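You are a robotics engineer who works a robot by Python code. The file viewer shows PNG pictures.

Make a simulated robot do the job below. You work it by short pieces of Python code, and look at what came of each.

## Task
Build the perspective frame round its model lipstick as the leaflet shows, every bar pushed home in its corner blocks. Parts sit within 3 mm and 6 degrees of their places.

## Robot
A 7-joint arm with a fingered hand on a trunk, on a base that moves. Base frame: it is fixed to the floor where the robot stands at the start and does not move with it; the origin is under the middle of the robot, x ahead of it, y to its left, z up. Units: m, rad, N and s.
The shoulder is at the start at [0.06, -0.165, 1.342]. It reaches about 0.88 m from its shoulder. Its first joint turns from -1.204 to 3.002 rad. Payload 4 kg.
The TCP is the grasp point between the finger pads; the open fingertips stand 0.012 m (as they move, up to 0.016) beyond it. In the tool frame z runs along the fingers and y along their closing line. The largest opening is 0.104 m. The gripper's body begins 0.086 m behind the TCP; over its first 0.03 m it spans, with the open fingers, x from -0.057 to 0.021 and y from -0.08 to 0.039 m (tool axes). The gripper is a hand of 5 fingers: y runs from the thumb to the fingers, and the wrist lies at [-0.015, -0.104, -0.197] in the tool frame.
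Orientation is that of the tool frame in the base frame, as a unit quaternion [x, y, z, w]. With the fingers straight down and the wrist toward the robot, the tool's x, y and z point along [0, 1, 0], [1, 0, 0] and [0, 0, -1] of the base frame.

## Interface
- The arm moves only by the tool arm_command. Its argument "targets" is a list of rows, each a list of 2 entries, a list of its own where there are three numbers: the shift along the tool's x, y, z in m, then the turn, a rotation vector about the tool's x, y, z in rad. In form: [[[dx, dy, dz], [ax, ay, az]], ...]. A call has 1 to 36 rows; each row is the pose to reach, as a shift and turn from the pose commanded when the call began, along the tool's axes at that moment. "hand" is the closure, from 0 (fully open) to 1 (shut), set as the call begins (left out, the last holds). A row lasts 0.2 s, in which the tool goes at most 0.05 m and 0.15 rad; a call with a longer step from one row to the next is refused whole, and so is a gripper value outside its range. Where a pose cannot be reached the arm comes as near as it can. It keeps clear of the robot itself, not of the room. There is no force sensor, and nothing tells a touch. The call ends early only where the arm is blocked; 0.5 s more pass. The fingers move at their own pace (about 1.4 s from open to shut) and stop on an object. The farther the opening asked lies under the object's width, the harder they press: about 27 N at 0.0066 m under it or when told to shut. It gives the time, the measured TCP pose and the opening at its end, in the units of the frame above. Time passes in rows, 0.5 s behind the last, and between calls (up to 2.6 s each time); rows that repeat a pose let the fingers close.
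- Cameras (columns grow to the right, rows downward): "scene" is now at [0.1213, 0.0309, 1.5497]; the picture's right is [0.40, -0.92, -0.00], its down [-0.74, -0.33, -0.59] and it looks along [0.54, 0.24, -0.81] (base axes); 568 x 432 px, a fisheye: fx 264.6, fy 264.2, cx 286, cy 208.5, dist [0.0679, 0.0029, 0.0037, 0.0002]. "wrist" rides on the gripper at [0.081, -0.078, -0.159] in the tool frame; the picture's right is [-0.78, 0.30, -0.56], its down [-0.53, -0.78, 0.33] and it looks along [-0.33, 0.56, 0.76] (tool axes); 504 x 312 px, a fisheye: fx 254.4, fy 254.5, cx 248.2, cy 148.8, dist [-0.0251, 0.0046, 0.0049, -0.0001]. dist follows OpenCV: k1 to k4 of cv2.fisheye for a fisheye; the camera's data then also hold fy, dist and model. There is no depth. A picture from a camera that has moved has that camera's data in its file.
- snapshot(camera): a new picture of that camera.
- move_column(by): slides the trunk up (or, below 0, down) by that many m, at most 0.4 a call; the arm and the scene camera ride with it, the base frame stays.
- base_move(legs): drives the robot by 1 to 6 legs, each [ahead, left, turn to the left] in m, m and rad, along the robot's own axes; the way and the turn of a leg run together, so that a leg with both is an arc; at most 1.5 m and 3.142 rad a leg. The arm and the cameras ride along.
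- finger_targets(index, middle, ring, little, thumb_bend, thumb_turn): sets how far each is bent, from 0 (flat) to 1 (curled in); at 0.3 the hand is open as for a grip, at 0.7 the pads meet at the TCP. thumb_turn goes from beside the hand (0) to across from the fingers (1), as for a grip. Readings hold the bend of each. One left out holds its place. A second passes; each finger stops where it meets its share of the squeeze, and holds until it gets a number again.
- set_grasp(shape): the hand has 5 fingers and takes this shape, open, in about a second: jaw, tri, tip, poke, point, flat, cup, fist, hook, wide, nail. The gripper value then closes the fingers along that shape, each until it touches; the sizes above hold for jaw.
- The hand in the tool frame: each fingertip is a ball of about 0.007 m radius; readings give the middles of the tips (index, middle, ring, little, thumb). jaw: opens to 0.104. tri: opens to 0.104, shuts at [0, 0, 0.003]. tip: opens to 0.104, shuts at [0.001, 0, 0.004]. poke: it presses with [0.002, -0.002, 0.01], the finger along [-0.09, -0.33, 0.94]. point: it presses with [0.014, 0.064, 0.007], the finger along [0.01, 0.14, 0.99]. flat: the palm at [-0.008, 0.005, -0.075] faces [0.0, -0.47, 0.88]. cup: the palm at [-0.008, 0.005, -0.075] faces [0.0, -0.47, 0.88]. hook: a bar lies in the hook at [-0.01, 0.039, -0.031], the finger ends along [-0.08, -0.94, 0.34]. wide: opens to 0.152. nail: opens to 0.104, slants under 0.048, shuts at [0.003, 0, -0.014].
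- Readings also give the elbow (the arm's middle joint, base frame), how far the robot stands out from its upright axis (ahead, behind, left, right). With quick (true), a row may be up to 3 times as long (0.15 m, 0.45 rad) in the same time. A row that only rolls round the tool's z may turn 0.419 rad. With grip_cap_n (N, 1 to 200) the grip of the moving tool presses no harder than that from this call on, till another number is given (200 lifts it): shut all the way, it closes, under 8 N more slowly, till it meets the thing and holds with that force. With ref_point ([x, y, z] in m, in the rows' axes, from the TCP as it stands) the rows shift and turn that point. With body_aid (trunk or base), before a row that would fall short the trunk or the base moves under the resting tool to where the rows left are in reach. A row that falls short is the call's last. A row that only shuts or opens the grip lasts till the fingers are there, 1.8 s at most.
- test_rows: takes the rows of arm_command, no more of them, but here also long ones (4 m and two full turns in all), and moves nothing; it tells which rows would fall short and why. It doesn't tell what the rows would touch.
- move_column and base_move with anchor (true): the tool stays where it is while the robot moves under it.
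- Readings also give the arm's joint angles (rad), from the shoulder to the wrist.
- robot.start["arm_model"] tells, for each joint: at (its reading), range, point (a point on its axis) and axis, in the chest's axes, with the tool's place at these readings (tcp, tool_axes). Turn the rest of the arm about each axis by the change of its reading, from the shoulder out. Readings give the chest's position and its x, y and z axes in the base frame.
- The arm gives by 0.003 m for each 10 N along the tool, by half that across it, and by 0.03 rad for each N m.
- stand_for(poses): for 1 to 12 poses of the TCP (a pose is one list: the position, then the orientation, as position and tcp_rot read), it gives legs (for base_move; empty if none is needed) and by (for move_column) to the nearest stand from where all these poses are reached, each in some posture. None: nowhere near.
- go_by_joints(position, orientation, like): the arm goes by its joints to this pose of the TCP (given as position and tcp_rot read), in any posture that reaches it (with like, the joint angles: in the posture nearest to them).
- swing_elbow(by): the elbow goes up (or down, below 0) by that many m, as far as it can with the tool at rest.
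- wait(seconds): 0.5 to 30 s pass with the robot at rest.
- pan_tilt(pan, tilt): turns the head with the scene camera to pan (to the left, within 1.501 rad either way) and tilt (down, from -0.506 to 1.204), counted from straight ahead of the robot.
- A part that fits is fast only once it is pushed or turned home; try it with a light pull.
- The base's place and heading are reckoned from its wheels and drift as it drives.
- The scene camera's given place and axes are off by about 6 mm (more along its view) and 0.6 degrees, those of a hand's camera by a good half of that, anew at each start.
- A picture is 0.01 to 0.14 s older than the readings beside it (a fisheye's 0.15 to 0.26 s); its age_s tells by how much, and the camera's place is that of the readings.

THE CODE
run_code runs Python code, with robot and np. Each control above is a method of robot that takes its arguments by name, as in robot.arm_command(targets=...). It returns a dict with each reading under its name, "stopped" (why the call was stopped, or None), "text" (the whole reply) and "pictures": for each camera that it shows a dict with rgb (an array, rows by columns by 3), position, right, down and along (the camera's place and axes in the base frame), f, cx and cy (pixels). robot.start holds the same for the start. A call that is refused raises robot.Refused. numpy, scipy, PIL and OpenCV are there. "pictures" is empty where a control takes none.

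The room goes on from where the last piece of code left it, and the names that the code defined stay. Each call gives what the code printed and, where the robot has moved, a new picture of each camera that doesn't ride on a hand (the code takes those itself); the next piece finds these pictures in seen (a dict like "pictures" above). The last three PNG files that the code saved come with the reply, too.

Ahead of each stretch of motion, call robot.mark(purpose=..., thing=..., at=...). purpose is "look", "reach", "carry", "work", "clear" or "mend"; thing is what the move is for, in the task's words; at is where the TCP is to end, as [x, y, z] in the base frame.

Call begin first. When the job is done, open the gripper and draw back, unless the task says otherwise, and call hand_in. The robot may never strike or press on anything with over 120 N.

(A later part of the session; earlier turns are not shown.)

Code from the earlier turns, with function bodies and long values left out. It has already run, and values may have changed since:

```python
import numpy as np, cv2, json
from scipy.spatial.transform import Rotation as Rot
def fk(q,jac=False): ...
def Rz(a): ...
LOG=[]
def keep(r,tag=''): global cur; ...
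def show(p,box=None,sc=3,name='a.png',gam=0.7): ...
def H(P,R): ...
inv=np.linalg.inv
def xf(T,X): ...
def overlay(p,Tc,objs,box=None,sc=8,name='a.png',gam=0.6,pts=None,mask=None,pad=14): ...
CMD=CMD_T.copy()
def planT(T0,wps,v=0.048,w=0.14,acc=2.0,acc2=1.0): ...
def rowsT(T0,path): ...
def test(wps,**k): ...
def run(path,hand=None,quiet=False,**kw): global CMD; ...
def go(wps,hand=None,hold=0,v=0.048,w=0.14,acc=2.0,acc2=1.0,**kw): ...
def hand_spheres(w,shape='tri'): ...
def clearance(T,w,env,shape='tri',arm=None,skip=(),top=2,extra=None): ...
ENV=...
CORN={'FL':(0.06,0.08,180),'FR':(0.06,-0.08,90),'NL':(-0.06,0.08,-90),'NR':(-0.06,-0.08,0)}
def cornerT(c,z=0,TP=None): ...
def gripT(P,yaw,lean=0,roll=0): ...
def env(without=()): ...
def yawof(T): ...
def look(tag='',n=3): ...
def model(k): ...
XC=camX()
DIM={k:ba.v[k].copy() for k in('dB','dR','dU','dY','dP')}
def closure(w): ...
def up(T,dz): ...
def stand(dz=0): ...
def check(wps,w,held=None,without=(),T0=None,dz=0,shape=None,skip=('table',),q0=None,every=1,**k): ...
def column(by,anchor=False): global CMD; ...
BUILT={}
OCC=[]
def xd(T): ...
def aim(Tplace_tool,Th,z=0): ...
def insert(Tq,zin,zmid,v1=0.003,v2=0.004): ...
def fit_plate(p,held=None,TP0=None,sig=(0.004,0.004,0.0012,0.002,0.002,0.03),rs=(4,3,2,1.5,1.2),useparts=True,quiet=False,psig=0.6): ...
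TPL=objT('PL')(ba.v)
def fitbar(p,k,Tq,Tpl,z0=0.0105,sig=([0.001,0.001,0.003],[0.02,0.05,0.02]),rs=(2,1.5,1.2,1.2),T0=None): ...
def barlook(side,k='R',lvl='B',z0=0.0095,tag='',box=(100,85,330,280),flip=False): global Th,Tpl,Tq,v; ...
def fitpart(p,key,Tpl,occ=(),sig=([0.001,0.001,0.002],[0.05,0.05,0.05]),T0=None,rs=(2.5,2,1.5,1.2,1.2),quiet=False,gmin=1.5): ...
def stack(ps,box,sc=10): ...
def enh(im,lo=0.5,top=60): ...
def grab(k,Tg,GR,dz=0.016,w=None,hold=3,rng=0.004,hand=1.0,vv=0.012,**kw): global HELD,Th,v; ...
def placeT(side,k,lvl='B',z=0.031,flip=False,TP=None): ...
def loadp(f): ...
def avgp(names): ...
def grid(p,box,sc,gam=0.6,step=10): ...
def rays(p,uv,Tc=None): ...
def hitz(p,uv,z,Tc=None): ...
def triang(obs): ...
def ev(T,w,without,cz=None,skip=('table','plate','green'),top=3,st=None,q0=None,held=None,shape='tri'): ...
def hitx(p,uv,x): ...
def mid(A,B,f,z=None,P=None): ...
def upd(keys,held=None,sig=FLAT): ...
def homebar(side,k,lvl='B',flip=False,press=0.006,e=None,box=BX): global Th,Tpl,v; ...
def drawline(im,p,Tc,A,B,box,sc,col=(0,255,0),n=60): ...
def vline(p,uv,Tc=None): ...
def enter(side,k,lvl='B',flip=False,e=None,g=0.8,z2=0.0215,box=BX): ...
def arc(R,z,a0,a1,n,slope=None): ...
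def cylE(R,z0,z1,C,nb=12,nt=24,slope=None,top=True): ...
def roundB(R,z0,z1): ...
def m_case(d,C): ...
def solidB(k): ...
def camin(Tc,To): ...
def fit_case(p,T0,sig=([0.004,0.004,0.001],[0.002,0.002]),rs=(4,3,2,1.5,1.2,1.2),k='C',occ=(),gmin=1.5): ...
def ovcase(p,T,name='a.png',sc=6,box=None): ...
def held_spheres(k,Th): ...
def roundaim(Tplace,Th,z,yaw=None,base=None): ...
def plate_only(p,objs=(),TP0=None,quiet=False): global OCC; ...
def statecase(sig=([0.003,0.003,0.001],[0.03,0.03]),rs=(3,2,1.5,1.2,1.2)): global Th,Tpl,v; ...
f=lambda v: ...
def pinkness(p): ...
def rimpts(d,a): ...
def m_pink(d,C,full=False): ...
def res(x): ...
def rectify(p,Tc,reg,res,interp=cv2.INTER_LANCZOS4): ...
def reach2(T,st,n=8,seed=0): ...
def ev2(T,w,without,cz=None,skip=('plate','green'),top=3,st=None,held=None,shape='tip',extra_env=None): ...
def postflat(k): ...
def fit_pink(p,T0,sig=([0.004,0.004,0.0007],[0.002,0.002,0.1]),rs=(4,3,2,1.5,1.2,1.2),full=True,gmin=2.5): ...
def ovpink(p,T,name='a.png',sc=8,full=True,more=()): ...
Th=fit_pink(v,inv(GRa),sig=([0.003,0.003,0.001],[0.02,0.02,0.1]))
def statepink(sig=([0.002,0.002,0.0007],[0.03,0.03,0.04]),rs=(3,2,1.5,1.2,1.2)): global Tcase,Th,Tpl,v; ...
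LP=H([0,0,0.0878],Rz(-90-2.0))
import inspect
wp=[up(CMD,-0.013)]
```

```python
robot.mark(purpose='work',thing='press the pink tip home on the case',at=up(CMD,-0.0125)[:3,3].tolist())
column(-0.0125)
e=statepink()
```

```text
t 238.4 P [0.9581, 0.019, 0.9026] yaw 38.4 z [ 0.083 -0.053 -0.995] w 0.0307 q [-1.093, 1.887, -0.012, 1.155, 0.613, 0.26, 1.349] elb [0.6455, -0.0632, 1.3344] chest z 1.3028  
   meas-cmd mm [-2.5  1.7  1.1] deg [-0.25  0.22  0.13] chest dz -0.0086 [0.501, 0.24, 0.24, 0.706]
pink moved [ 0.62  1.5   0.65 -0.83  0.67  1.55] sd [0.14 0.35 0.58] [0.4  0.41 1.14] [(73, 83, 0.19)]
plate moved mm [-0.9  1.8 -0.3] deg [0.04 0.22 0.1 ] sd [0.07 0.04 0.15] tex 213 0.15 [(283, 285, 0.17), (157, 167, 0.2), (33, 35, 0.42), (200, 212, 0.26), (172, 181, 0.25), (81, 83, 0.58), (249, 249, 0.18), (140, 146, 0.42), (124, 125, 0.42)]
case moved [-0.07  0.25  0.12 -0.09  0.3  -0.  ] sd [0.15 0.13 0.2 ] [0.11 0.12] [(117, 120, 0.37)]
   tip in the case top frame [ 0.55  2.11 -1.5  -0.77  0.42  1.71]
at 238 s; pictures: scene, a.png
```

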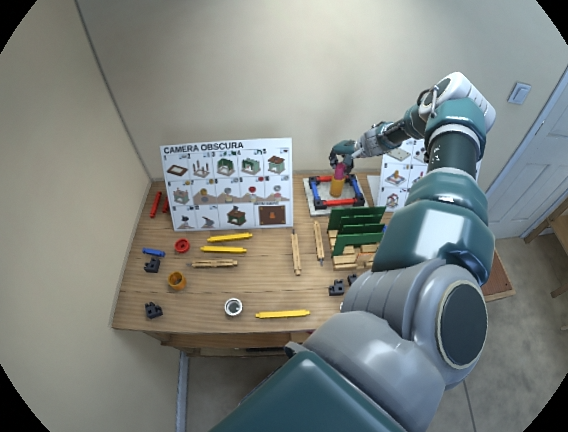

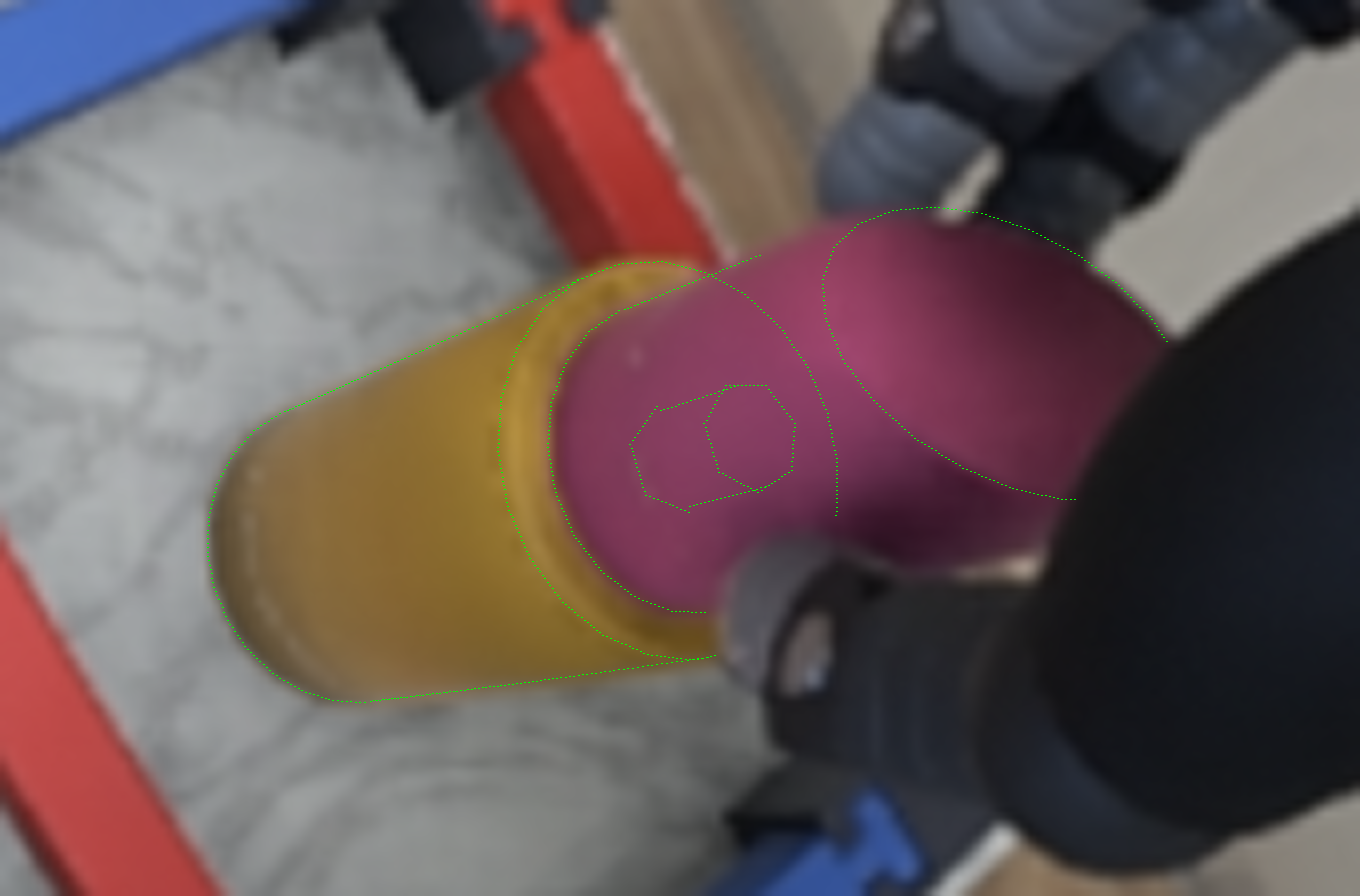

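```python
ENV.pop('casepeg'); 
print(type(ENV['case']),ENV['case'])
ENV['pink']=(TPL@H([0,0,0.0878+0.032],np.eye(3)),np.array([0.018,0.033]))
OCC.append((LP,solidB('L')))
check([up(CMD,0.06)],0.052,v=0.03)
test([up(CMD,0.06)],v=0.03)
for k in ['Y1','Y2','Y3','Y4']: print(k,postflat(k)[:3,3].round(3),np.degrees(np.arctan2(postflat(k)[1,0],postflat(k)[0,0])).round(1))
for c in CORN: print(c,xd(inv(cornerT(c,0,np.eye(4)))@BUILT['B'+c]))
GRY=gripT([-0.042,0,0.014],90,45,0)
Tpick=postflat('Y3')@GRY
print(Tpick.round(3))
for cz in (1.31,1.25): print(cz,ev2(Tpick,0.035,['Y3'],cz=cz))
```

```text
<class 'tuple'> (array([[ 0.99134831, -0.13125748,  0.        ,  0.95860241],
       [ 0.13125748,  0.99134831,  0.        ,  0.01764846],
       [ 0.        ,  0.        ,  1.        ,  0.82005385],
       [ 0.        ,  0.        ,  0.        ,  1.        ]]), array([0.0222, 0.044 ]))
0:1 pink/curled | 1:6 pink/tip | 2:9 pink/tip | 3:20 pink/tip | 4:23 pink/tip | joint margin 0.06 [-0.73  1.95 -0.36  1.26  0.56  0.28  1.46]
5 rows: ok
Y1 [0.76  0.388 0.758] -80.9
Y2 [0.713 0.404 0.758] -90.0
Y3 [0.506 0.207 0.758] -84.8
Y4 [ 0.792 -0.249  0.758] -85.9
FL [-0.68 -0.06  0.1  -0.06  0.02 -0.09]
FR [-0.41 -0.41 -0.01  0.03 -0.02 -0.13]
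NL [-0.15  0.27 -0.03 -0.04 -0.02 -0.23]
NR [ 0.26 -0.55 -0.   -0.01  0.01  0.76]
[[-0.064  0.996  0.064  0.502]
 [ 0.704  0.09  -0.704  0.248]
 [-0.707  0.    -0.707  0.772]
 [ 0.     0.     0.     1.   ]]
1.31 ('yaw 5 err 0/0 marg 0.28', [-0.3, -0.1, -0.4, 1.6, -1.1, -1.7, 0.8], [(4, 'table', 'tip'), (17, 'lensA', 'finger'), (118, 'wp2', 'tip')])
1.25 ('yaw 5 err 0/0 marg 0.23', [-0.3, -0.2, -0.4, 1.8, -1.2, -1.8, 0.6], [(4, 'table', 'tip'), (17, 'lensA', 'finger'), (118, 'wp2', 'tip')])
at 238 s; pictures: scene
```

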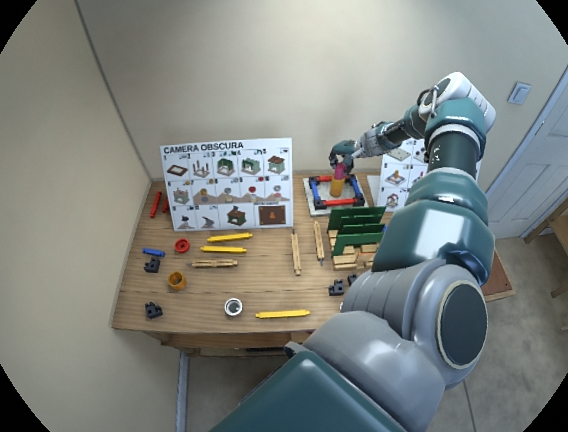

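```python
Tend=up(CMD,0.065)
robot.mark(purpose='clear',thing='let go of the pink tip',at=Tend[:3,3].tolist())
T0=CMD.copy()
path=[up(T0,0.001),up(T0,0.002)]+planT(up(T0,0.002),[Tend],v=0.03)
run(path+[path[-1]],hand=closure(0.054)); HELD=None
v=look('pink free',n=6); Tpl=fit_plate(v,None)
Tcase=fit_case(v,Tpl,sig=([0.0005,0.0005,0.0002],[0.003,0.003]),rs=(2,1.5,1.2,1.2),occ=[(Tpl@LP,solidB('L'))])
Tl=fit_pink(v,Tcase@LP,sig=([0.002,0.002,0.002],[0.01,0.01,0.1])); print(xd(inv(Tcase@LP)@Tl))
ovpink(v,Tl,more=[(Tcase,*m_case(DIM['dC'],camin(XC,Tcase)))]); show(v,name='b.png',sc=3)
```

```text
t 240.6 P [0.9591, 0.0174, 0.9677] yaw 38.4 z [ 0.08  -0.054 -0.995] w 0.054 q [-0.709, 1.99, -0.396, 1.271, 0.602, 0.29, 1.44] elb [0.6377, -0.0617, 1.3892] chest z 1.3027  
   meas-cmd mm [-1.5  0.1  1.2] deg [-0.3   0.38  0.13]
plate moved mm [ 0.6  0.2 -0.7] deg [0.01 0.04 0.07] sd [0.08 0.05 0.21] tex 189 0.14 [(293, 312, 0.13), (132, 134, 0.28), (70, 74, 0.31), (160, 168, 0.22), (152, 155, 0.23), (95, 160, 0.29), (196, 196, 0.16), (116, 117, 0.39), (108, 109, 0.29)]
case moved [0.17 0.24 0.09 0.13 0.23 0.  ] sd [0.2  0.17 0.2 ] [0.12 0.12] [(82, 83, 0.35)]
pink moved [-0.16 -0.37  1.5  -0.15  0.36 -0.73] sd [0.18 0.43 1.03] [0.34 0.27 1.69] [(73, 76, 0.26)]
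[-0.16 -0.37  1.5  -0.15  0.36 -0.73]
at 241 s; pictures: scene, a.png, b.png
```

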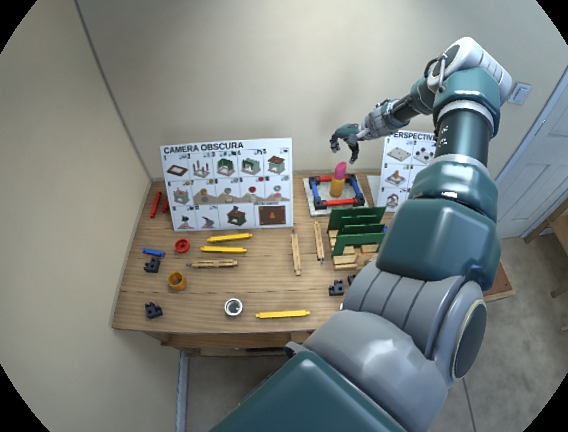

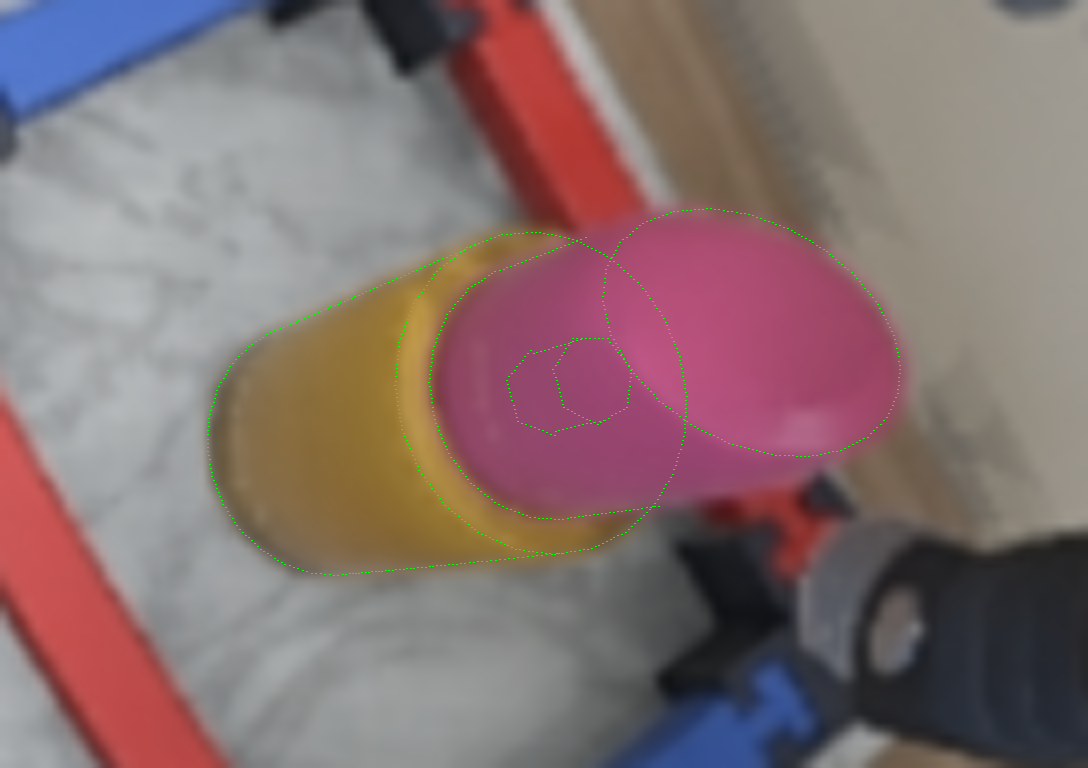

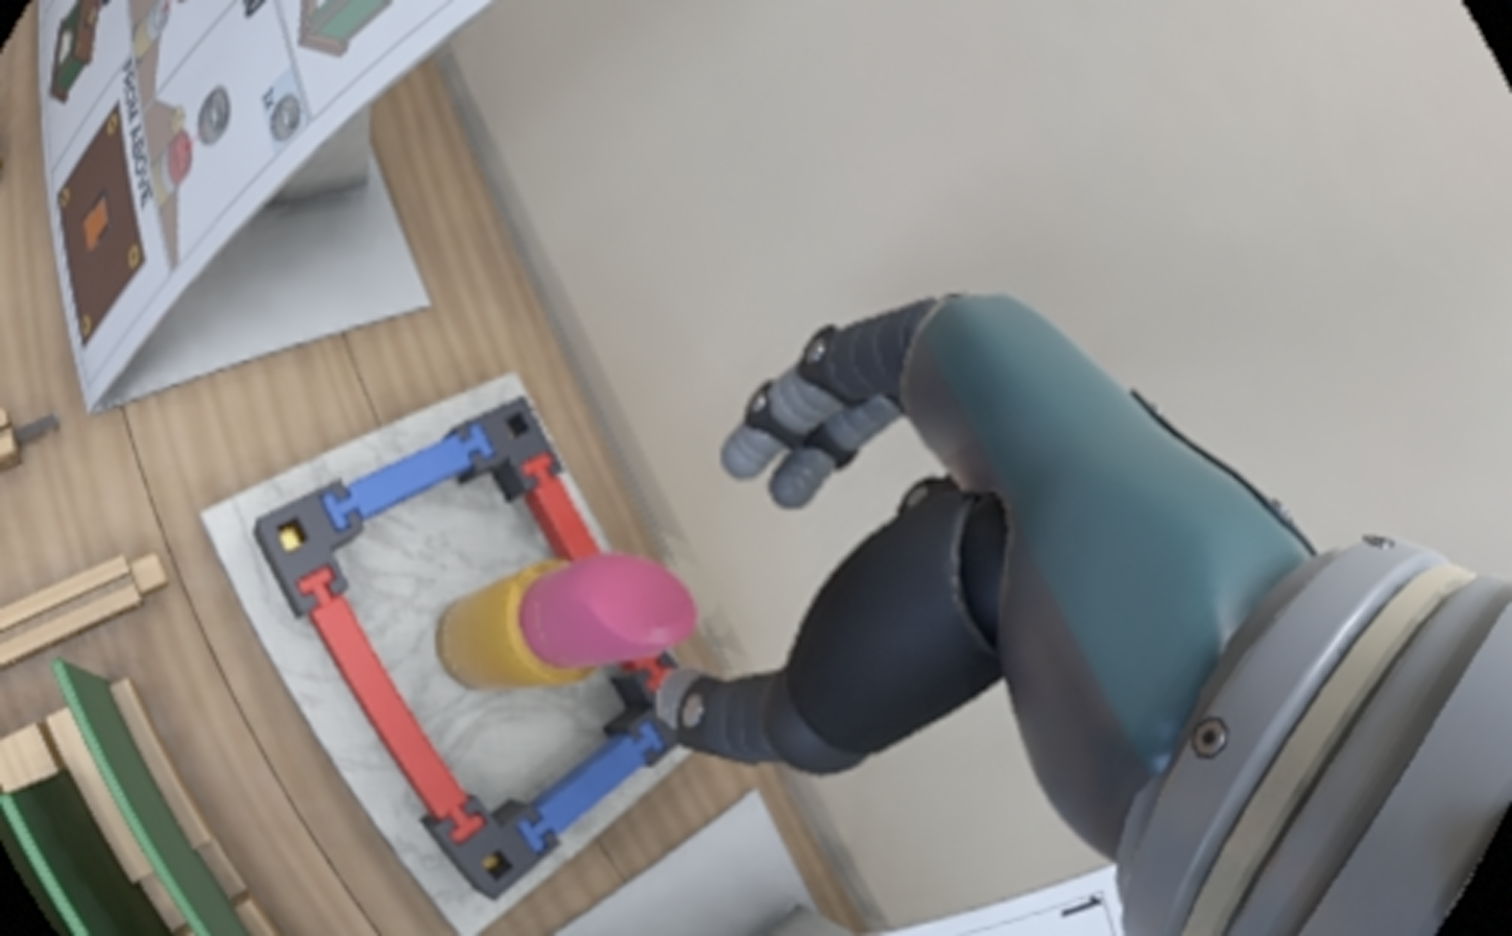

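```python
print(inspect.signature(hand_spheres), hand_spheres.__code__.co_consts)
Tpick=postflat('Y3')@GRY
robot.mark(purpose='reach',thing='first yellow post',at=Tpick[:3,3].tolist())
r=keep(robot.set_grasp(shape='tip')); print(r['text'])
v=look('tip open',n=3); show(v,name='b.png',sc=3)
```

```text
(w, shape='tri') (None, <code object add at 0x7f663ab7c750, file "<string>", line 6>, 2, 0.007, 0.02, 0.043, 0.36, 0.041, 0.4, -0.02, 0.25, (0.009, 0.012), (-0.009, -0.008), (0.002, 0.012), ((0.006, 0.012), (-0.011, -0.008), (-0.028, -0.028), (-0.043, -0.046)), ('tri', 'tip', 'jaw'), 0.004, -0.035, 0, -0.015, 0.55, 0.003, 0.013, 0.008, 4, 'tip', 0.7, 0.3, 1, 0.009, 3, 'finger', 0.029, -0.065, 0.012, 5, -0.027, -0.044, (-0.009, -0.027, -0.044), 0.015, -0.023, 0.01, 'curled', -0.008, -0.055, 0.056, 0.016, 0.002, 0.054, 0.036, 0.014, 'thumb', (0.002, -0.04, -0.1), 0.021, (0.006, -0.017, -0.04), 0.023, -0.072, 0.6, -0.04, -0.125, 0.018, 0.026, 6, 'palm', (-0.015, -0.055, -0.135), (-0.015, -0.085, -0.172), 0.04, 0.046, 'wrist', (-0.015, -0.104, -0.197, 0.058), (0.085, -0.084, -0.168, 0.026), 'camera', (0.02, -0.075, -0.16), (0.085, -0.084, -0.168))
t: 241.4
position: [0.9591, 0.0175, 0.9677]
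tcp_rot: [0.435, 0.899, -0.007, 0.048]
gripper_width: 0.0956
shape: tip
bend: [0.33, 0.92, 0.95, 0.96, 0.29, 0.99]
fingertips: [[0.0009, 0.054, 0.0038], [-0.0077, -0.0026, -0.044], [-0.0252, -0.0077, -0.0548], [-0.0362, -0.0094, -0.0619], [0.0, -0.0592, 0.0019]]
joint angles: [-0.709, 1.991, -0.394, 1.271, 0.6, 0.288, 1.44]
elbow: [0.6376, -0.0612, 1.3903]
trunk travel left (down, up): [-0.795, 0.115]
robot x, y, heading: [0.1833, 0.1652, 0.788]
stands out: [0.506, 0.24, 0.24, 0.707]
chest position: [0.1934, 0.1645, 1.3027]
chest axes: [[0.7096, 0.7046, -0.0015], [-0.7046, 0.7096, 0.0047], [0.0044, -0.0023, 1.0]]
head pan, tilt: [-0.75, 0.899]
at 242 s; pictures: scene, b.png
```

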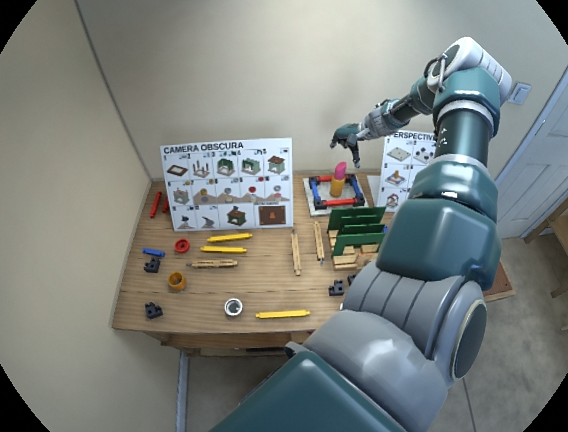

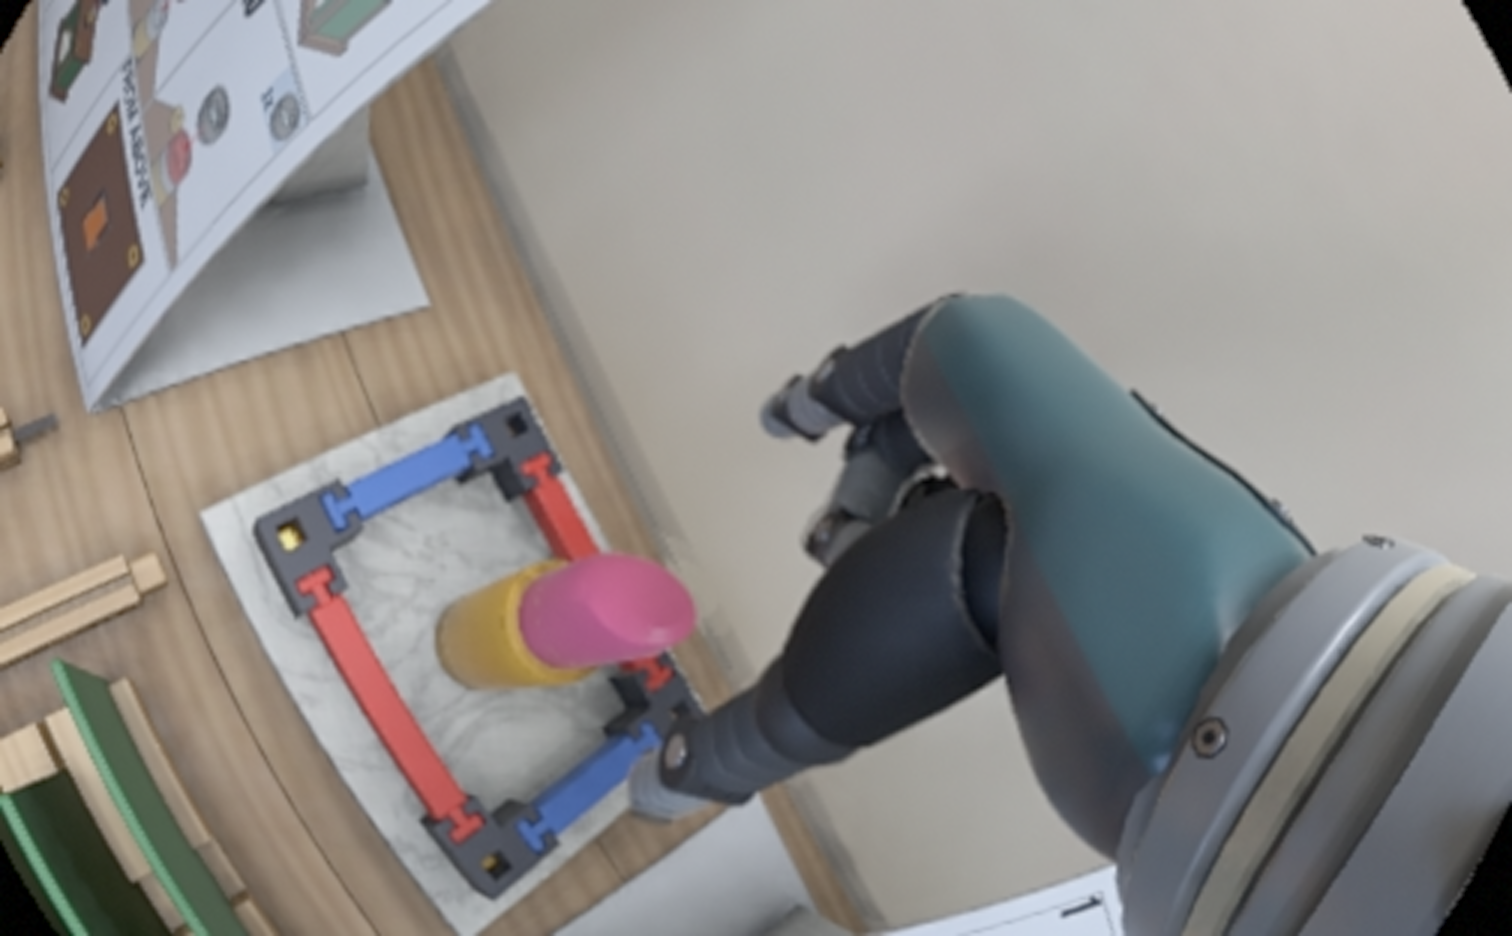

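```python
ws=[l for l in LOG if l['cam']=='wrist' and l['tag'].startswith('bar')]
print(len(ws),[ (l['tag'],l['r'].get('gripper_width')) for l in ws[-6:]])
pb=ws[-1]['p']
pb=dict(pb); pb.setdefault('avg',pb['rgb'].astype(np.float32))
def postinhand(al,g=0.042,z=0.012):
    # post frame: z along the post toward the gripped (top) end; origin centre
    Tf=inv(gripT([-g,0,z],90,al,0))   # flat frame in the tool frame
    return Tf@H([0,0,0.0078],np.array([[0,0,-1],[0,1,0],[1,0,0.]]))
print(np.linalg.det(postinhand(45)[:3,:3]))
overlay(pb,XC,[(postinhand(a),*model('Y')) for a in (20,45,60,90)],box=(150,120,340,300),sc=6,name='a.png',gam=0.7)
```

```text
25 [('bar left', None), ('bar left', None), ('bar right', None), ('bar right', None), ('bar right', None), ('bar right', None)]
1.0
at 242 s; pictures: a.png
```

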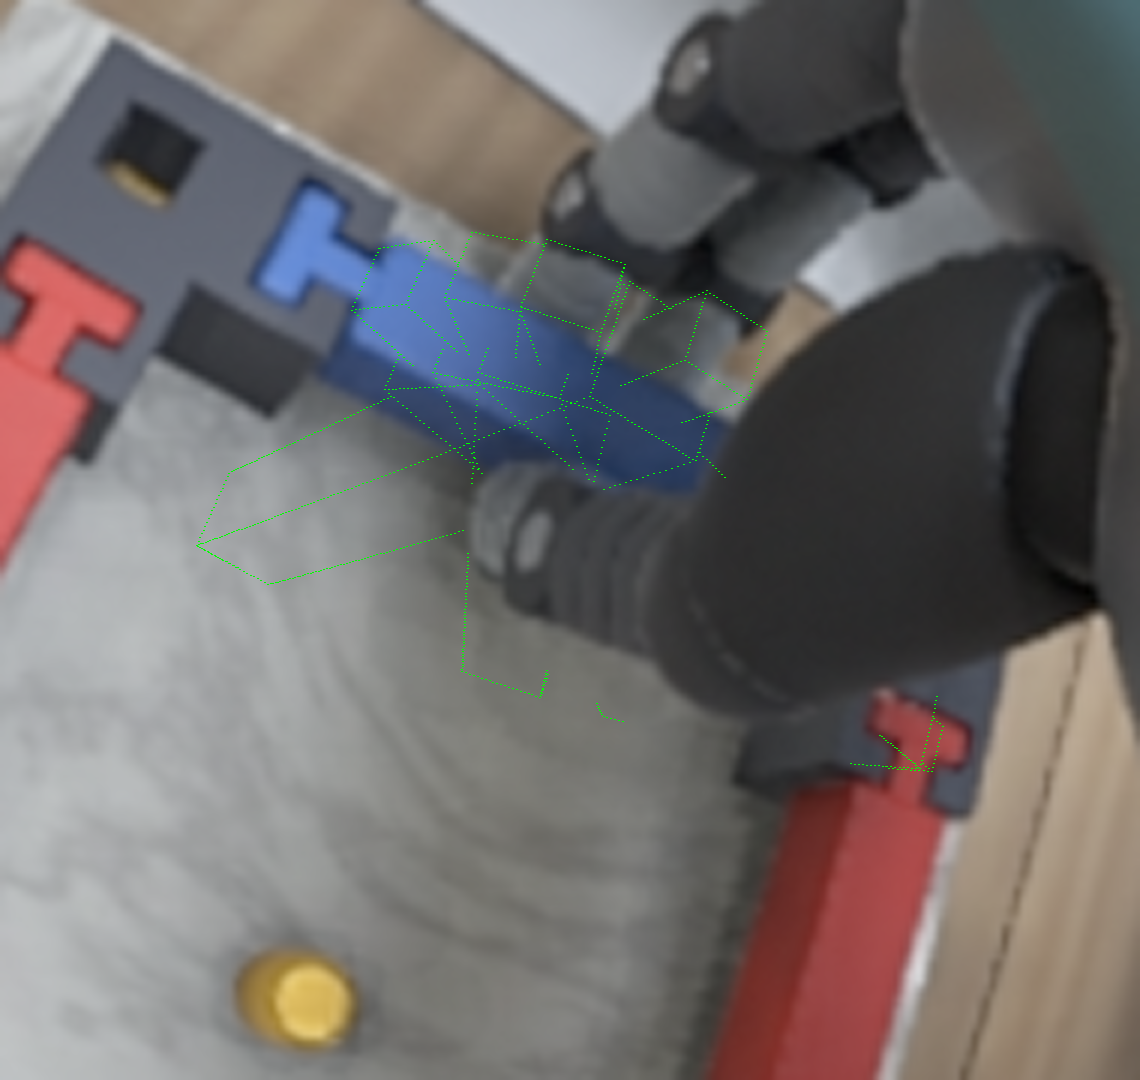

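```python
def postinhand(al,g=0.048,off=0.0):
    """post frame (z toward its top end, y along the closing line) in the tool frame; al=90: along the fingers, al<90: foot toward tool -x"""
    a=np.radians(90-al); z=np.array([np.sin(a),0,-np.cos(a)]); y=np.array([0,1.,0]); x=np.cross(y,z)
    return H(np.array([0,0,0.004])-g*z+off*x,np.stack([x,y,z],1))
ZP=0.0255+0.0645
def postT(c,j=0,TP=None): return (TPL if TP is None else TP)@BUILT['B'+c]@H([0,0,ZP],Rz(90*j))
for c in ['FL','FR','NL','NR']:
  for al in (20,45,90,135,150):
    for j in range(4):
        Thh=postinhand(al); T=postT(c,j)@inv(Thh); y=yawof(T)
        if abs(y)>120: continue
        s=ev2(T,0.03,[],cz=1.28,skip=('plate','green','table'),top=2)
        print(c,al,s[0],s[2])
```

```text
FL 20 yaw -82 err 0/0 marg 0.50 [(16, 'pink', 'finger'), (22, 'CO', 'wrist')]
FL 20 yaw 7 err 24/1 marg 0.32 [(-3, 'pink', 'thumb'), (13, 'PF', 'wrist')]
FL 20 yaw 97 err 160/36 marg 0.02 [(-90, 'back', 'wrist'), (58, 'pink', 'tip')]
FL 45 yaw -82 err 0/0 marg 0.65 [(23, 'CO', 'wrist'), (25, 'pink', 'curled')]
FL 45 yaw 7 err 0/0 marg 0.63 [(24, 'pink', 'thumb'), (27, 'back', 'finger')]
FL 45 yaw 97 err 148/17 marg 0.02 [(-95, 'back', 'wrist'), (58, 'pink', 'tip')]
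FL 90 yaw -82 err 0/0 marg 0.24 [(-19, 'back', 'camera'), (9, 'CO', 'wrist')]
FL 90 yaw 7 err 0/0 marg 1.03 [(28, 'back', 'finger'), (43, 'pink', 'curled')]
FL 90 yaw 97 err 44/3 marg 0.15 [(10, 'back', 'wrist'), (46, 'pink', 'tip')]
FL 135 yaw -82 err 116/12 marg 0.02 [(-97, 'back', 'wrist'), (49, 'CO', 'forearm')]
FL 135 yaw 7 err 0/0 marg 0.69 [(-25, 'CO', 'wrist'), (10, 'COprop', 'camera')]
FL 135 yaw 97 err 0/0 marg 0.93 [(20, 'pink', 'thumb'), (48, 'CO', 'finger')]
FL 150 yaw -82 err 124/22 marg 0.02 [(-93, 'back', 'wrist'), (44, 'CO', 'forearm')]
FL 150 yaw 7 err 0/0 marg 0.64 [(-37, 'CO', 'wrist'), (7, 'COprop', 'camera')]
FL 150 yaw 97 err 0/0 marg 1.12 [(10, 'pink', 'thumb'), (19, 'pan0', 'camera')]
FR 20 yaw -82 err 0/0 marg 0.56 [(7, 'pink', 'thumb'), (18, 'PF', 'finger')]
FR 20 yaw 7 err 90/4 marg 0.32 [(-39, 'PF', 'wrist'), (-4, 'PFprop', 'wrist')]
FR 20 yaw 97 err 179/44 marg 0.02 [(-82, 'back', 'wrist'), (58, 'pink', 'tip')]
FR 45 yaw -82 err 0/0 marg 0.62 [(20, 'PF', 'finger'), (23, 'pink', 'thumb')]
FR 45 yaw 7 err 44/3 marg 0.36 [(-26, 'PF', 'palm'), (19, 'back', 'finger')]
FR 45 yaw 97 err 161/30 marg 0.02 [(-88, 'back', 'wrist'), (55, 'PF', 'tip')]
FR 90 yaw -82 err 10/1 marg 0.27 [(-27, 'back', 'camera'), (32, 'PF', 'curled')]
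FR 90 yaw 7 err 0/0 marg 0.77 [(18, 'PF', 'palm'), (20, 'back', 'finger')]
FR 90 yaw 97 err 94/4 marg 0.07 [(1, 'PF', 'wrist'), (2, 'back', 'wrist')]
FR 135 yaw -82 err 120/13 marg 0.02 [(-105, 'back', 'wrist'), (41, 'PF', 'curled')]
FR 135 yaw 7 err 0/0 marg 0.93 [(21, 'back', 'finger'), (21, 'pink', 'thumb')]
FR 135 yaw 97 err 0/0 marg 0.36 [(15, 'PF', 'thumb'), (18, 'pink', 'finger')]
FR 150 yaw -82 err 149/19 marg 0.02 [(-89, 'back', 'wrist'), (52, 'PF', 'curled')]
FR 150 yaw 7 err 0/0 marg 0.90 [(5, 'pink', 'thumb'), (21, 'back', 'finger')]
FR 150 yaw 97 err 0/0 marg 0.57 [(14, 'PF', 'thumb'), (14, 'pink', 'finger')]
NL 20 yaw 7 err 0/0 marg 0.51 [(1, 'pink', 'curled'), (19, 'pan0', 'wrist')]
NL 20 yaw 97 err 66/28 marg 0.02 [(-49, 'back', 'wrist'), (7, 'pink', 'thumb')]
NL 20 yaw -82 err 0/0 marg 0.49 [(-3, 'pan0', 'palm'), (26, 'pan1', 'palm')]
NL 45 yaw 7 err 0/0 marg 0.80 [(1, 'pink', 'curled'), (39, 'case', 'curled')]
NL 45 yaw 97 err 49/13 marg 0.02 [(-8, 'back', 'wrist'), (23, 'pink', 'thumb')]
NL 45 yaw -82 err 0/0 marg 0.49 [(30, 'pan0', 'curled'), (50, 'pan1', 'palm')]
NL 90 yaw 7 err 0/0 marg 0.82 [(31, 'pink', 'curled'), (66, 'pan0', 'tip')]
NL 90 yaw 97 err 0/0 marg 0.55 [(46, 'pink', 'tip'), (47, 'CO', 'finger')]
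NL 90 yaw -82 err 0/0 marg 0.41 [(34, 'CO', 'camera'), (37, 'pink', 'finger')]
NL 135 yaw 7 err 0/0 marg 0.56 [(23, 'CO', 'palm'), (63, 'pink', 'curled')]
NL 135 yaw 97 err 0/0 marg 0.90 [(56, 'CO', 'finger'), (58, 'pink', 'tip')]
NL 135 yaw -82 err 11/8 marg 0.04 [(-17, 'CO', 'wrist'), (4, 'back', 'camera')]
NL 150 yaw 7 err 0/0 marg 0.54 [(10, 'CO', 'palm'), (64, 'pink', 'tip')]
NL 150 yaw 97 err 0/0 marg 0.67 [(10, 'pan3', 'camera'), (15, 'pan2', 'camera')]
NL 150 yaw -82 err 27/18 marg 0.02 [(-12, 'back', 'wrist'), (-3, 'CO', 'forearm')]
NR 20 yaw 98 err 96/35 marg 0.02 [(-58, 'back', 'wrist'), (6, 'PF', 'camera')]
NR 20 yaw -81 err 0/0 marg 0.63 [(0, 'pan0', 'palm'), (10, 'pan1', 'palm')]
NR 20 yaw 8 err 19/1 marg 0.02 [(-1, 'PF', 'curled'), (63, 'pink', 'tip')]
NR 45 yaw 98 err 81/20 marg 0.02 [(-34, 'PF', 'wrist'), (-17, 'back', 'wrist')]
NR 45 yaw -81 err 0/0 marg 0.56 [(36, 'pan0', 'curled'), (55, 'pan1', 'palm')]
NR 45 yaw 8 err 0/0 marg 0.64 [(17, 'PF', 'curled'), (62, 'pink', 'tip')]
NR 90 yaw 98 err 2/0 marg 0.09 [(40, 'pink', 'curled'), (56, 'PF', 'tip')]
NR 90 yaw -81 err 0/0 marg 0.66 [(46, 'pink', 'tip'), (51, 'PF', 'finger')]
NR 90 yaw 8 err 0/0 marg 0.58 [(44, 'PF', 'curled'), (50, 'pink', 'finger')]
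NR 135 yaw 98 err 0/0 marg 0.85 [(58, 'PF', 'tip'), (58, 'pink', 'tip')]
NR 135 yaw -81 err 38/3 marg 0.02 [(-2, 'back', 'camera'), (20, 'pink', 'thumb')]
NR 135 yaw 8 err 0/0 marg 0.85 [(19, 'pink', 'finger'), (64, 'pan0', 'camera')]
NR 150 yaw 98 err 0/0 marg 0.68 [(47, 'pan0', 'palm'), (48, 'pan3', 'camera')]
NR 150 yaw -81 err 57/12 marg 0.02 [(-18, 'back', 'wrist'), (10, 'pink', 'thumb')]
NR 150 yaw 8 err 0/0 marg 0.60 [(7, 'pink', 'finger'), (28, 'pan0', 'camera')]
at 242 s; pictures: none, as the robot has not moved
```

```python
for k in ['Y3','Y1','Y2','Y4']:
  for ln in (-30,-37,-45,45):
    for cz in (1.31,):
        T=postflat(k)@gripT([0.048*(-np.sign(ln)),0,0.012],90,ln,0)
        s=ev2(T,0.028,[k],cz=cz,skip=('plate','green'),top=4)
        print(k,ln,cz,s)
S=hand_spheres(0.016,'tip'); print(type(S))
try:
    for s,n in zip(*S): print(np.round(s,3),n)
except Exception as e: print(S)
```

```text
Y3 -30 1.31 ('yaw 5 err 0/0 marg 0.24', [-0.9, -0.2, 0.4, 2.0, 0.8, -0.5, -0.0], [(1, 'table', 'curled'), (26, 'B6b', 'curled'), (35, 'lensB', 'palm'), (38, 'B6a', 'curled')])
Y3 -37 1.31 ('yaw 5 err 0/0 marg 0.24', [-0.9, -0.2, 0.4, 2.0, 1.2, -0.5, -0.3], [(-5, 'table', 'curled'), (19, 'B6b', 'curled'), (24, 'lensB', 'palm'), (31, 'B6a', 'palm')])
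Y3 -45 1.31 ('yaw 5 err 0/0 marg 0.18', [-1.0, 0.3, 0.1, 1.9, -0.4, 0.1, 1.7], [(-12, 'table', 'curled'), (12, 'lensB', 'palm'), (14, 'B6b', 'palm'), (24, 'B6a', 'palm')])
Y3 45 1.31 ('yaw 5 err 0/0 marg 0.27', [-0.2, -0.1, -0.4, 1.6, -1.1, -1.7, 0.8], [(2, 'table', 'tip'), (13, 'lensA', 'finger'), (119, 'wp1', 'finger'), (124, 'wp2', 'finger')])
Y1 -30 1.31 ('yaw 9 err 0/0 marg 0.90', [-0.0, 0.5, -0.1, 1.5, 0.3, -0.6, 1.0], [(-5, 'CO', 'finger'), (1, 'table', 'curled'), (10, 'Y2a', 'tip'), (13, 'Y2b', 'tip')])
Y1 -37 1.31 ('yaw 9 err 0/0 marg 1.08', [0.0, 0.7, -0.4, 1.4, 0.3, -0.4, 1.5], [(-6, 'CO', 'finger'), (-5, 'table', 'curled'), (11, 'Y2a', 'tip'), (12, 'Y2b', 'tip')])
Y1 -45 1.31 ('yaw 9 err 0/0 marg 1.04', [-0.0, 0.6, -0.3, 1.4, 0.7, -0.2, 1.0], [(-12, 'table', 'curled'), (-7, 'CO', 'finger'), (11, 'Y2a', 'tip'), (11, 'Y2b', 'tip')])
Y1 45 1.31 ('yaw 9 err 0/0 marg 0.17', [0.8, -0.2, -0.1, 0.2, -1.1, -1.3, 1.0], [(-4, 'Y2a', 'tip'), (-1, 'Y2b', 'tip'), (0, 'CO', 'finger'), (2, 'table', 'tip')])
Y2 -30 1.31 ('yaw 0 err 0/0 marg 0.88', [-0.0, 0.6, -0.5, 1.6, -0.1, -0.7, 1.8], [(-4, 'wp1', 'tip'), (1, 'table', 'curled'), (3, 'Y1a', 'tip'), (8, 'Y1b', 'tip')])
Y2 -37 1.31 ('yaw 0 err 0/0 marg 0.57', [-0.2, 0.2, 0.1, 1.6, 0.1, -0.6, 1.0], [(-5, 'table', 'curled'), (-4, 'wp1', 'tip'), (3, 'Y1a', 'tip'), (8, 'Y1b', 'tip')])
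Y2 -45 1.31 ('yaw 0 err 0/0 marg 0.71', [-0.2, 0.3, -0.0, 1.6, 0.2, -0.4, 1.2], [(-12, 'table', 'curled'), (-3, 'wp1', 'tip'), (3, 'Y1a', 'finger'), (7, 'Y1b', 'finger')])
Y2 45 1.31 ('yaw 0 err 15/0 marg 0.02', [0.9, -0.2, -0.6, 0.1, -0.5, -1.4, 1.2], [(-6, 'Y1b', 'tip'), (-4, 'Y1a', 'tip'), (0, 'wp1', 'tip'), (2, 'table', 'tip')])
Y4 -30 1.31 ('yaw 4 err 58/1 marg 0.02', [-0.3, 1.0, 1.6, 0.1, 1.1, -1.2, -1.2], [(-5, 'wp4', 'tip'), (1, 'table', 'curled'), (33, 'brown', 'tip'), (39, 'PF', 'finger')])
Y4 -37 1.31 ('yaw 4 err 81/1 marg 0.02', [-0.3, 1.0, 1.6, 0.1, 1.2, -1.3, -1.2], [(-6, 'wp4', 'tip'), (-5, 'table', 'curled'), (33, 'brown', 'tip'), (39, 'PF', 'finger')])
Y4 -45 1.31 ('yaw 4 err 101/5 marg 0.32', [-0.5, 0.8, 1.1, 0.4, 2.0, -1.4, -1.0], [(-12, 'table', 'curled'), (-6, 'wp4', 'tip'), (32, 'brown', 'thumb'), (37, 'PF', 'finger')])
Y4 45 1.31 ('yaw 4 err 0/0 marg 0.82', [-0.3, 1.3, -0.8, 1.4, 0.0, -1.0, 1.6], [(-42, 'pan3', 'wrist'), (-14, 'pan2', 'wrist'), (-3, 'wp4', 'tip'), (2, 'table', 'tip')])
<class 'tuple'>
[0.002 0.015 0.004 0.007] tip
[ 0.002  0.02  -0.     0.007] tip
[ 0.002  0.025 -0.005  0.008] tip
[ 0.002  0.03  -0.009  0.008] tip
[ 0.002  0.03  -0.009  0.008] finger
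[ 0.004  0.038 -0.016  0.008] finger
[ 0.005  0.047 -0.024  0.009] finger
[ 0.005  0.047 -0.024  0.009] finger
[ 0.007  0.042 -0.034  0.01 ] finger
[ 0.008  0.038 -0.044  0.01 ] finger
[ 0.01   0.034 -0.055  0.011] finger
[ 0.012  0.029 -0.065  0.012] finger
[-0.009  0.029 -0.065  0.012] curled
[-0.009  0.026 -0.054  0.012] curled
[-0.009  0.022 -0.044  0.011] curled
[-0.009  0.018 -0.034  0.01 ] curled
[-0.009  0.015 -0.023  0.01 ] curled
[-0.009  0.015 -0.023  0.01 ] curled
[-0.009  0.003 -0.029  0.01 ] curled
[-0.009 -0.008 -0.035  0.009] curled
[-0.009 -0.008 -0.035  0.009] curled
[-0.009 -0.008 -0.045  0.008] curled
[-0.009 -0.008 -0.055  0.008] curled
[-0.027  0.029 -0.065  0.012] curled
[-0.027  0.026 -0.054  0.012] curled
[-0.027  0.022 -0.044  0.011] curled
[-0.027  0.018 -0.034  0.01 ] curled
[-0.027  0.015 -0.023  0.01 ] curled
[-0.027  0.015 -0.023  0.01 ] curled
[-0.027  0.003 -0.029  0.01 ] curled
[-0.027 -0.008 -0.035  0.009] curled
[-0.027 -0.008 -0.035  0.009] curled
[-0.027 -0.008 -0.045  0.008] curled
[-0.027 -0.008 -0.055  0.008] curled
[-0.044  0.029 -0.065  0.012] curled
[-0.044  0.026 -0.054  0.012] curled
[-0.044  0.022 -0.044  0.011] curled
[-0.044  0.018 -0.034  0.01 ] curled
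[-0.044  0.015 -0.023  0.01 ] curled
[-0.044  0.015 -0.023  0.01 ] curled
[-0.044  0.003 -0.029  0.01 ] curled
[-0.044 -0.008 -0.035  0.009] curled
[-0.044 -0.008 -0.035  0.009] curled
[-0.044 -0.008 -0.045  0.008] curled
[-0.044 -0.008 -0.055  0.008] curled
[ 0.    -0.015  0.003  0.008] tip
[ 0.    -0.02  -0.005  0.009] tip
[ 0.    -0.026 -0.012  0.009] tip
[ 0.    -0.031 -0.02   0.01 ] tip
[ 0.    -0.031 -0.02   0.01 ] thumb
[ 0.    -0.033 -0.029  0.011] thumb
[ 0.001 -0.036 -0.038  0.012] thumb
[ 0.002 -0.038 -0.046  0.013] thumb
[ 0.002 -0.04  -0.055  0.014] thumb
[ 0.002 -0.04  -0.055  0.014] thumb
[ 0.002 -0.04  -0.066  0.016] thumb
[ 0.002 -0.04  -0.078  0.018] thumb
[ 0.002 -0.04  -0.089  0.019] thumb
[ 0.002 -0.04  -0.1    0.021] thumb
[ 0.006  0.023 -0.072  0.018] palm
[ 0.004  0.01  -0.083  0.02 ] palm
[ 0.002 -0.002 -0.093  0.021] palm
[ 0.    -0.015 -0.104  0.023] palm
[-0.002 -0.027 -0.114  0.024] palm
[-0.003 -0.04  -0.125  0.026] palm
[-0.017  0.023 -0.072  0.018] palm
[-0.017  0.01  -0.083  0.02 ] palm
[-0.017 -0.002 -0.093  0.021] palm
[-0.017 -0.015 -0.104  0.023] palm
[-0.017 -0.027 -0.114  0.024] palm
[-0.017 -0.04  -0.125  0.026] palm
[-0.04   0.023 -0.072  0.018] palm
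[-0.038  0.01  -0.083  0.02 ] palm
[-0.036 -0.002 -0.093  0.021] palm
[-0.035 -0.015 -0.104  0.023] palm
[-0.033 -0.027 -0.114  0.024] palm
[-0.031 -0.04  -0.125  0.026] palm
[-0.015 -0.055 -0.135  0.04 ] wrist
[-0.015 -0.07  -0.154  0.043] wrist
[-0.015 -0.085 -0.172  0.046] wrist
[-0.015 -0.104 -0.197  0.058] wrist
[ 0.085 -0.084 -0.168  0.026] camera
[ 0.02  -0.075 -0.16   0.01 ] camera
[ 0.036 -0.077 -0.162  0.01 ] camera
[ 0.053 -0.08  -0.164  0.01 ] camera
[ 0.069 -0.082 -0.166  0.01 ] camera
[ 0.085 -0.084 -0.168  0.01 ] camera
at 242 s; pictures: none, as the robot has not moved
```

```python
def jpath(q1,w,shape=None,held=None,without=(),n=16,skip=('green',),q0=None,dz=0):
    q0=np.array(cur['joint angles']) if q0 is None else q0; bx,by,hd,cz=stand(dz); Tch=H([bx,by,cz],Rz(hd)); e=env(without)
    for f in np.linspace(0,1,n):
        P,R,pts=fk(q0*(1-f)+np.array(q1)*f); T=Tch@H(P,R)
        c=clearance(T,w,e,shape or cur['shape'],arm=xf(Tch,pts),skip=skip,top=1,extra=None if held is None else held_spheres(*held))[0]
        print('%.2f'%f,T[:3,3].round(3),'yaw %d'%yawof(T),c,end=' | ')
    print()
GRY=gripT([-0.048,0,0.0125],90,45,0)
Tpick=postflat('Y3')@GRY; Tpre=up(Tpick,0.05)
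for s in range(4):
    q,ep,er,pts,m=reach2(Tpre,stand(),seed=s); print(q.round(2),ep,m,pts[3].round(3))
jpath(q,0.096)
print(robot.test_rows(targets=rowsT(CMD,[mid(CMD,Tpre,0.5,z=1.0),Tpre,Tpick]))['text'])
print(robot.stand_for(poses=[Tpick[:3,3].tolist()+Rot.from_matrix(Tpick[:3,:3]).as_quat().tolist()])['text'])
```

```text
[-0.29 -0.18 -0.39  1.82 -1.24 -1.76  0.63] 9.614813431917819e-17 0.22289276303505823 [0.25  0.083 0.978]
[-0.28 -0.16 -0.4   1.82 -1.22 -1.78  0.63] 1.4946834900704541e-16 0.2281554846584828 [0.254 0.081 0.977]
[-0.28 -0.16 -0.41  1.82 -1.22 -1.79  0.64] 1.0007415106216802e-16 0.22053084141392665 [0.256 0.08  0.976]
[-0.29 -0.19 -0.38  1.82 -1.25 -1.75  0.62] 7.850462293418876e-17 0.2101759182396246 [0.246 0.085 0.979]
0.00 [0.962 0.022 0.972] yaw 38 (41, 'pink', 'tip') | 0.07 [ 0.932 -0.022  0.916] yaw 37 (-9, 'pink', 'tip') | 0.13 [ 0.897 -0.052  0.862] yaw 36 (0, 'pink', 'finger') | 0.20 [ 0.859 -0.067  0.812] yaw 36 (-9, 'pan0', 'thumb') | 0.27 [ 0.82  -0.07   0.768] yaw 36 (-25, 'pan1', 'wrist') | 0.33 [ 0.782 -0.06   0.73 ] yaw 37 (-38, 'pan2', 'wrist') | 0.40 [ 0.745 -0.04   0.7  ] yaw 37 (-33, 'pan3', 'wrist') | 0.47 [ 0.712 -0.012  0.678] yaw 37 (-36, 'rack', 'palm') | 0.53 [0.682 0.024 0.667] yaw 36 (-37, 'table', 'thumb') | 0.60 [0.654 0.062 0.665] yaw 35 (-39, 'table', 'palm') | 0.67 [0.629 0.102 0.672] yaw 32 (-37, 'table', 'palm') | 0.73 [0.605 0.141 0.689] yaw 29 (-36, 'table', 'palm') | 0.80 [0.581 0.176 0.714] yaw 24 (-30, 'table', 'thumb') | 0.87 [0.557 0.207 0.745] yaw 19 (-23, 'table', 'tip') | 0.93 [0.531 0.233 0.781] yaw 12 (12, 'Y3a', 'tip') | 1.00 [0.502 0.254 0.821] yaw 5 (52, 'table', 'tip') | 
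every row is in reach
fingertips at the last pose, as now bent (base frame): [[0.556, 0.258, 0.768], [0.493, 0.281, 0.81], [0.491, 0.275, 0.827], [0.489, 0.272, 0.84], [0.44, 0.249, 0.77]]
legs: []
by: 0.0
at 244 s; pictures: scene
```

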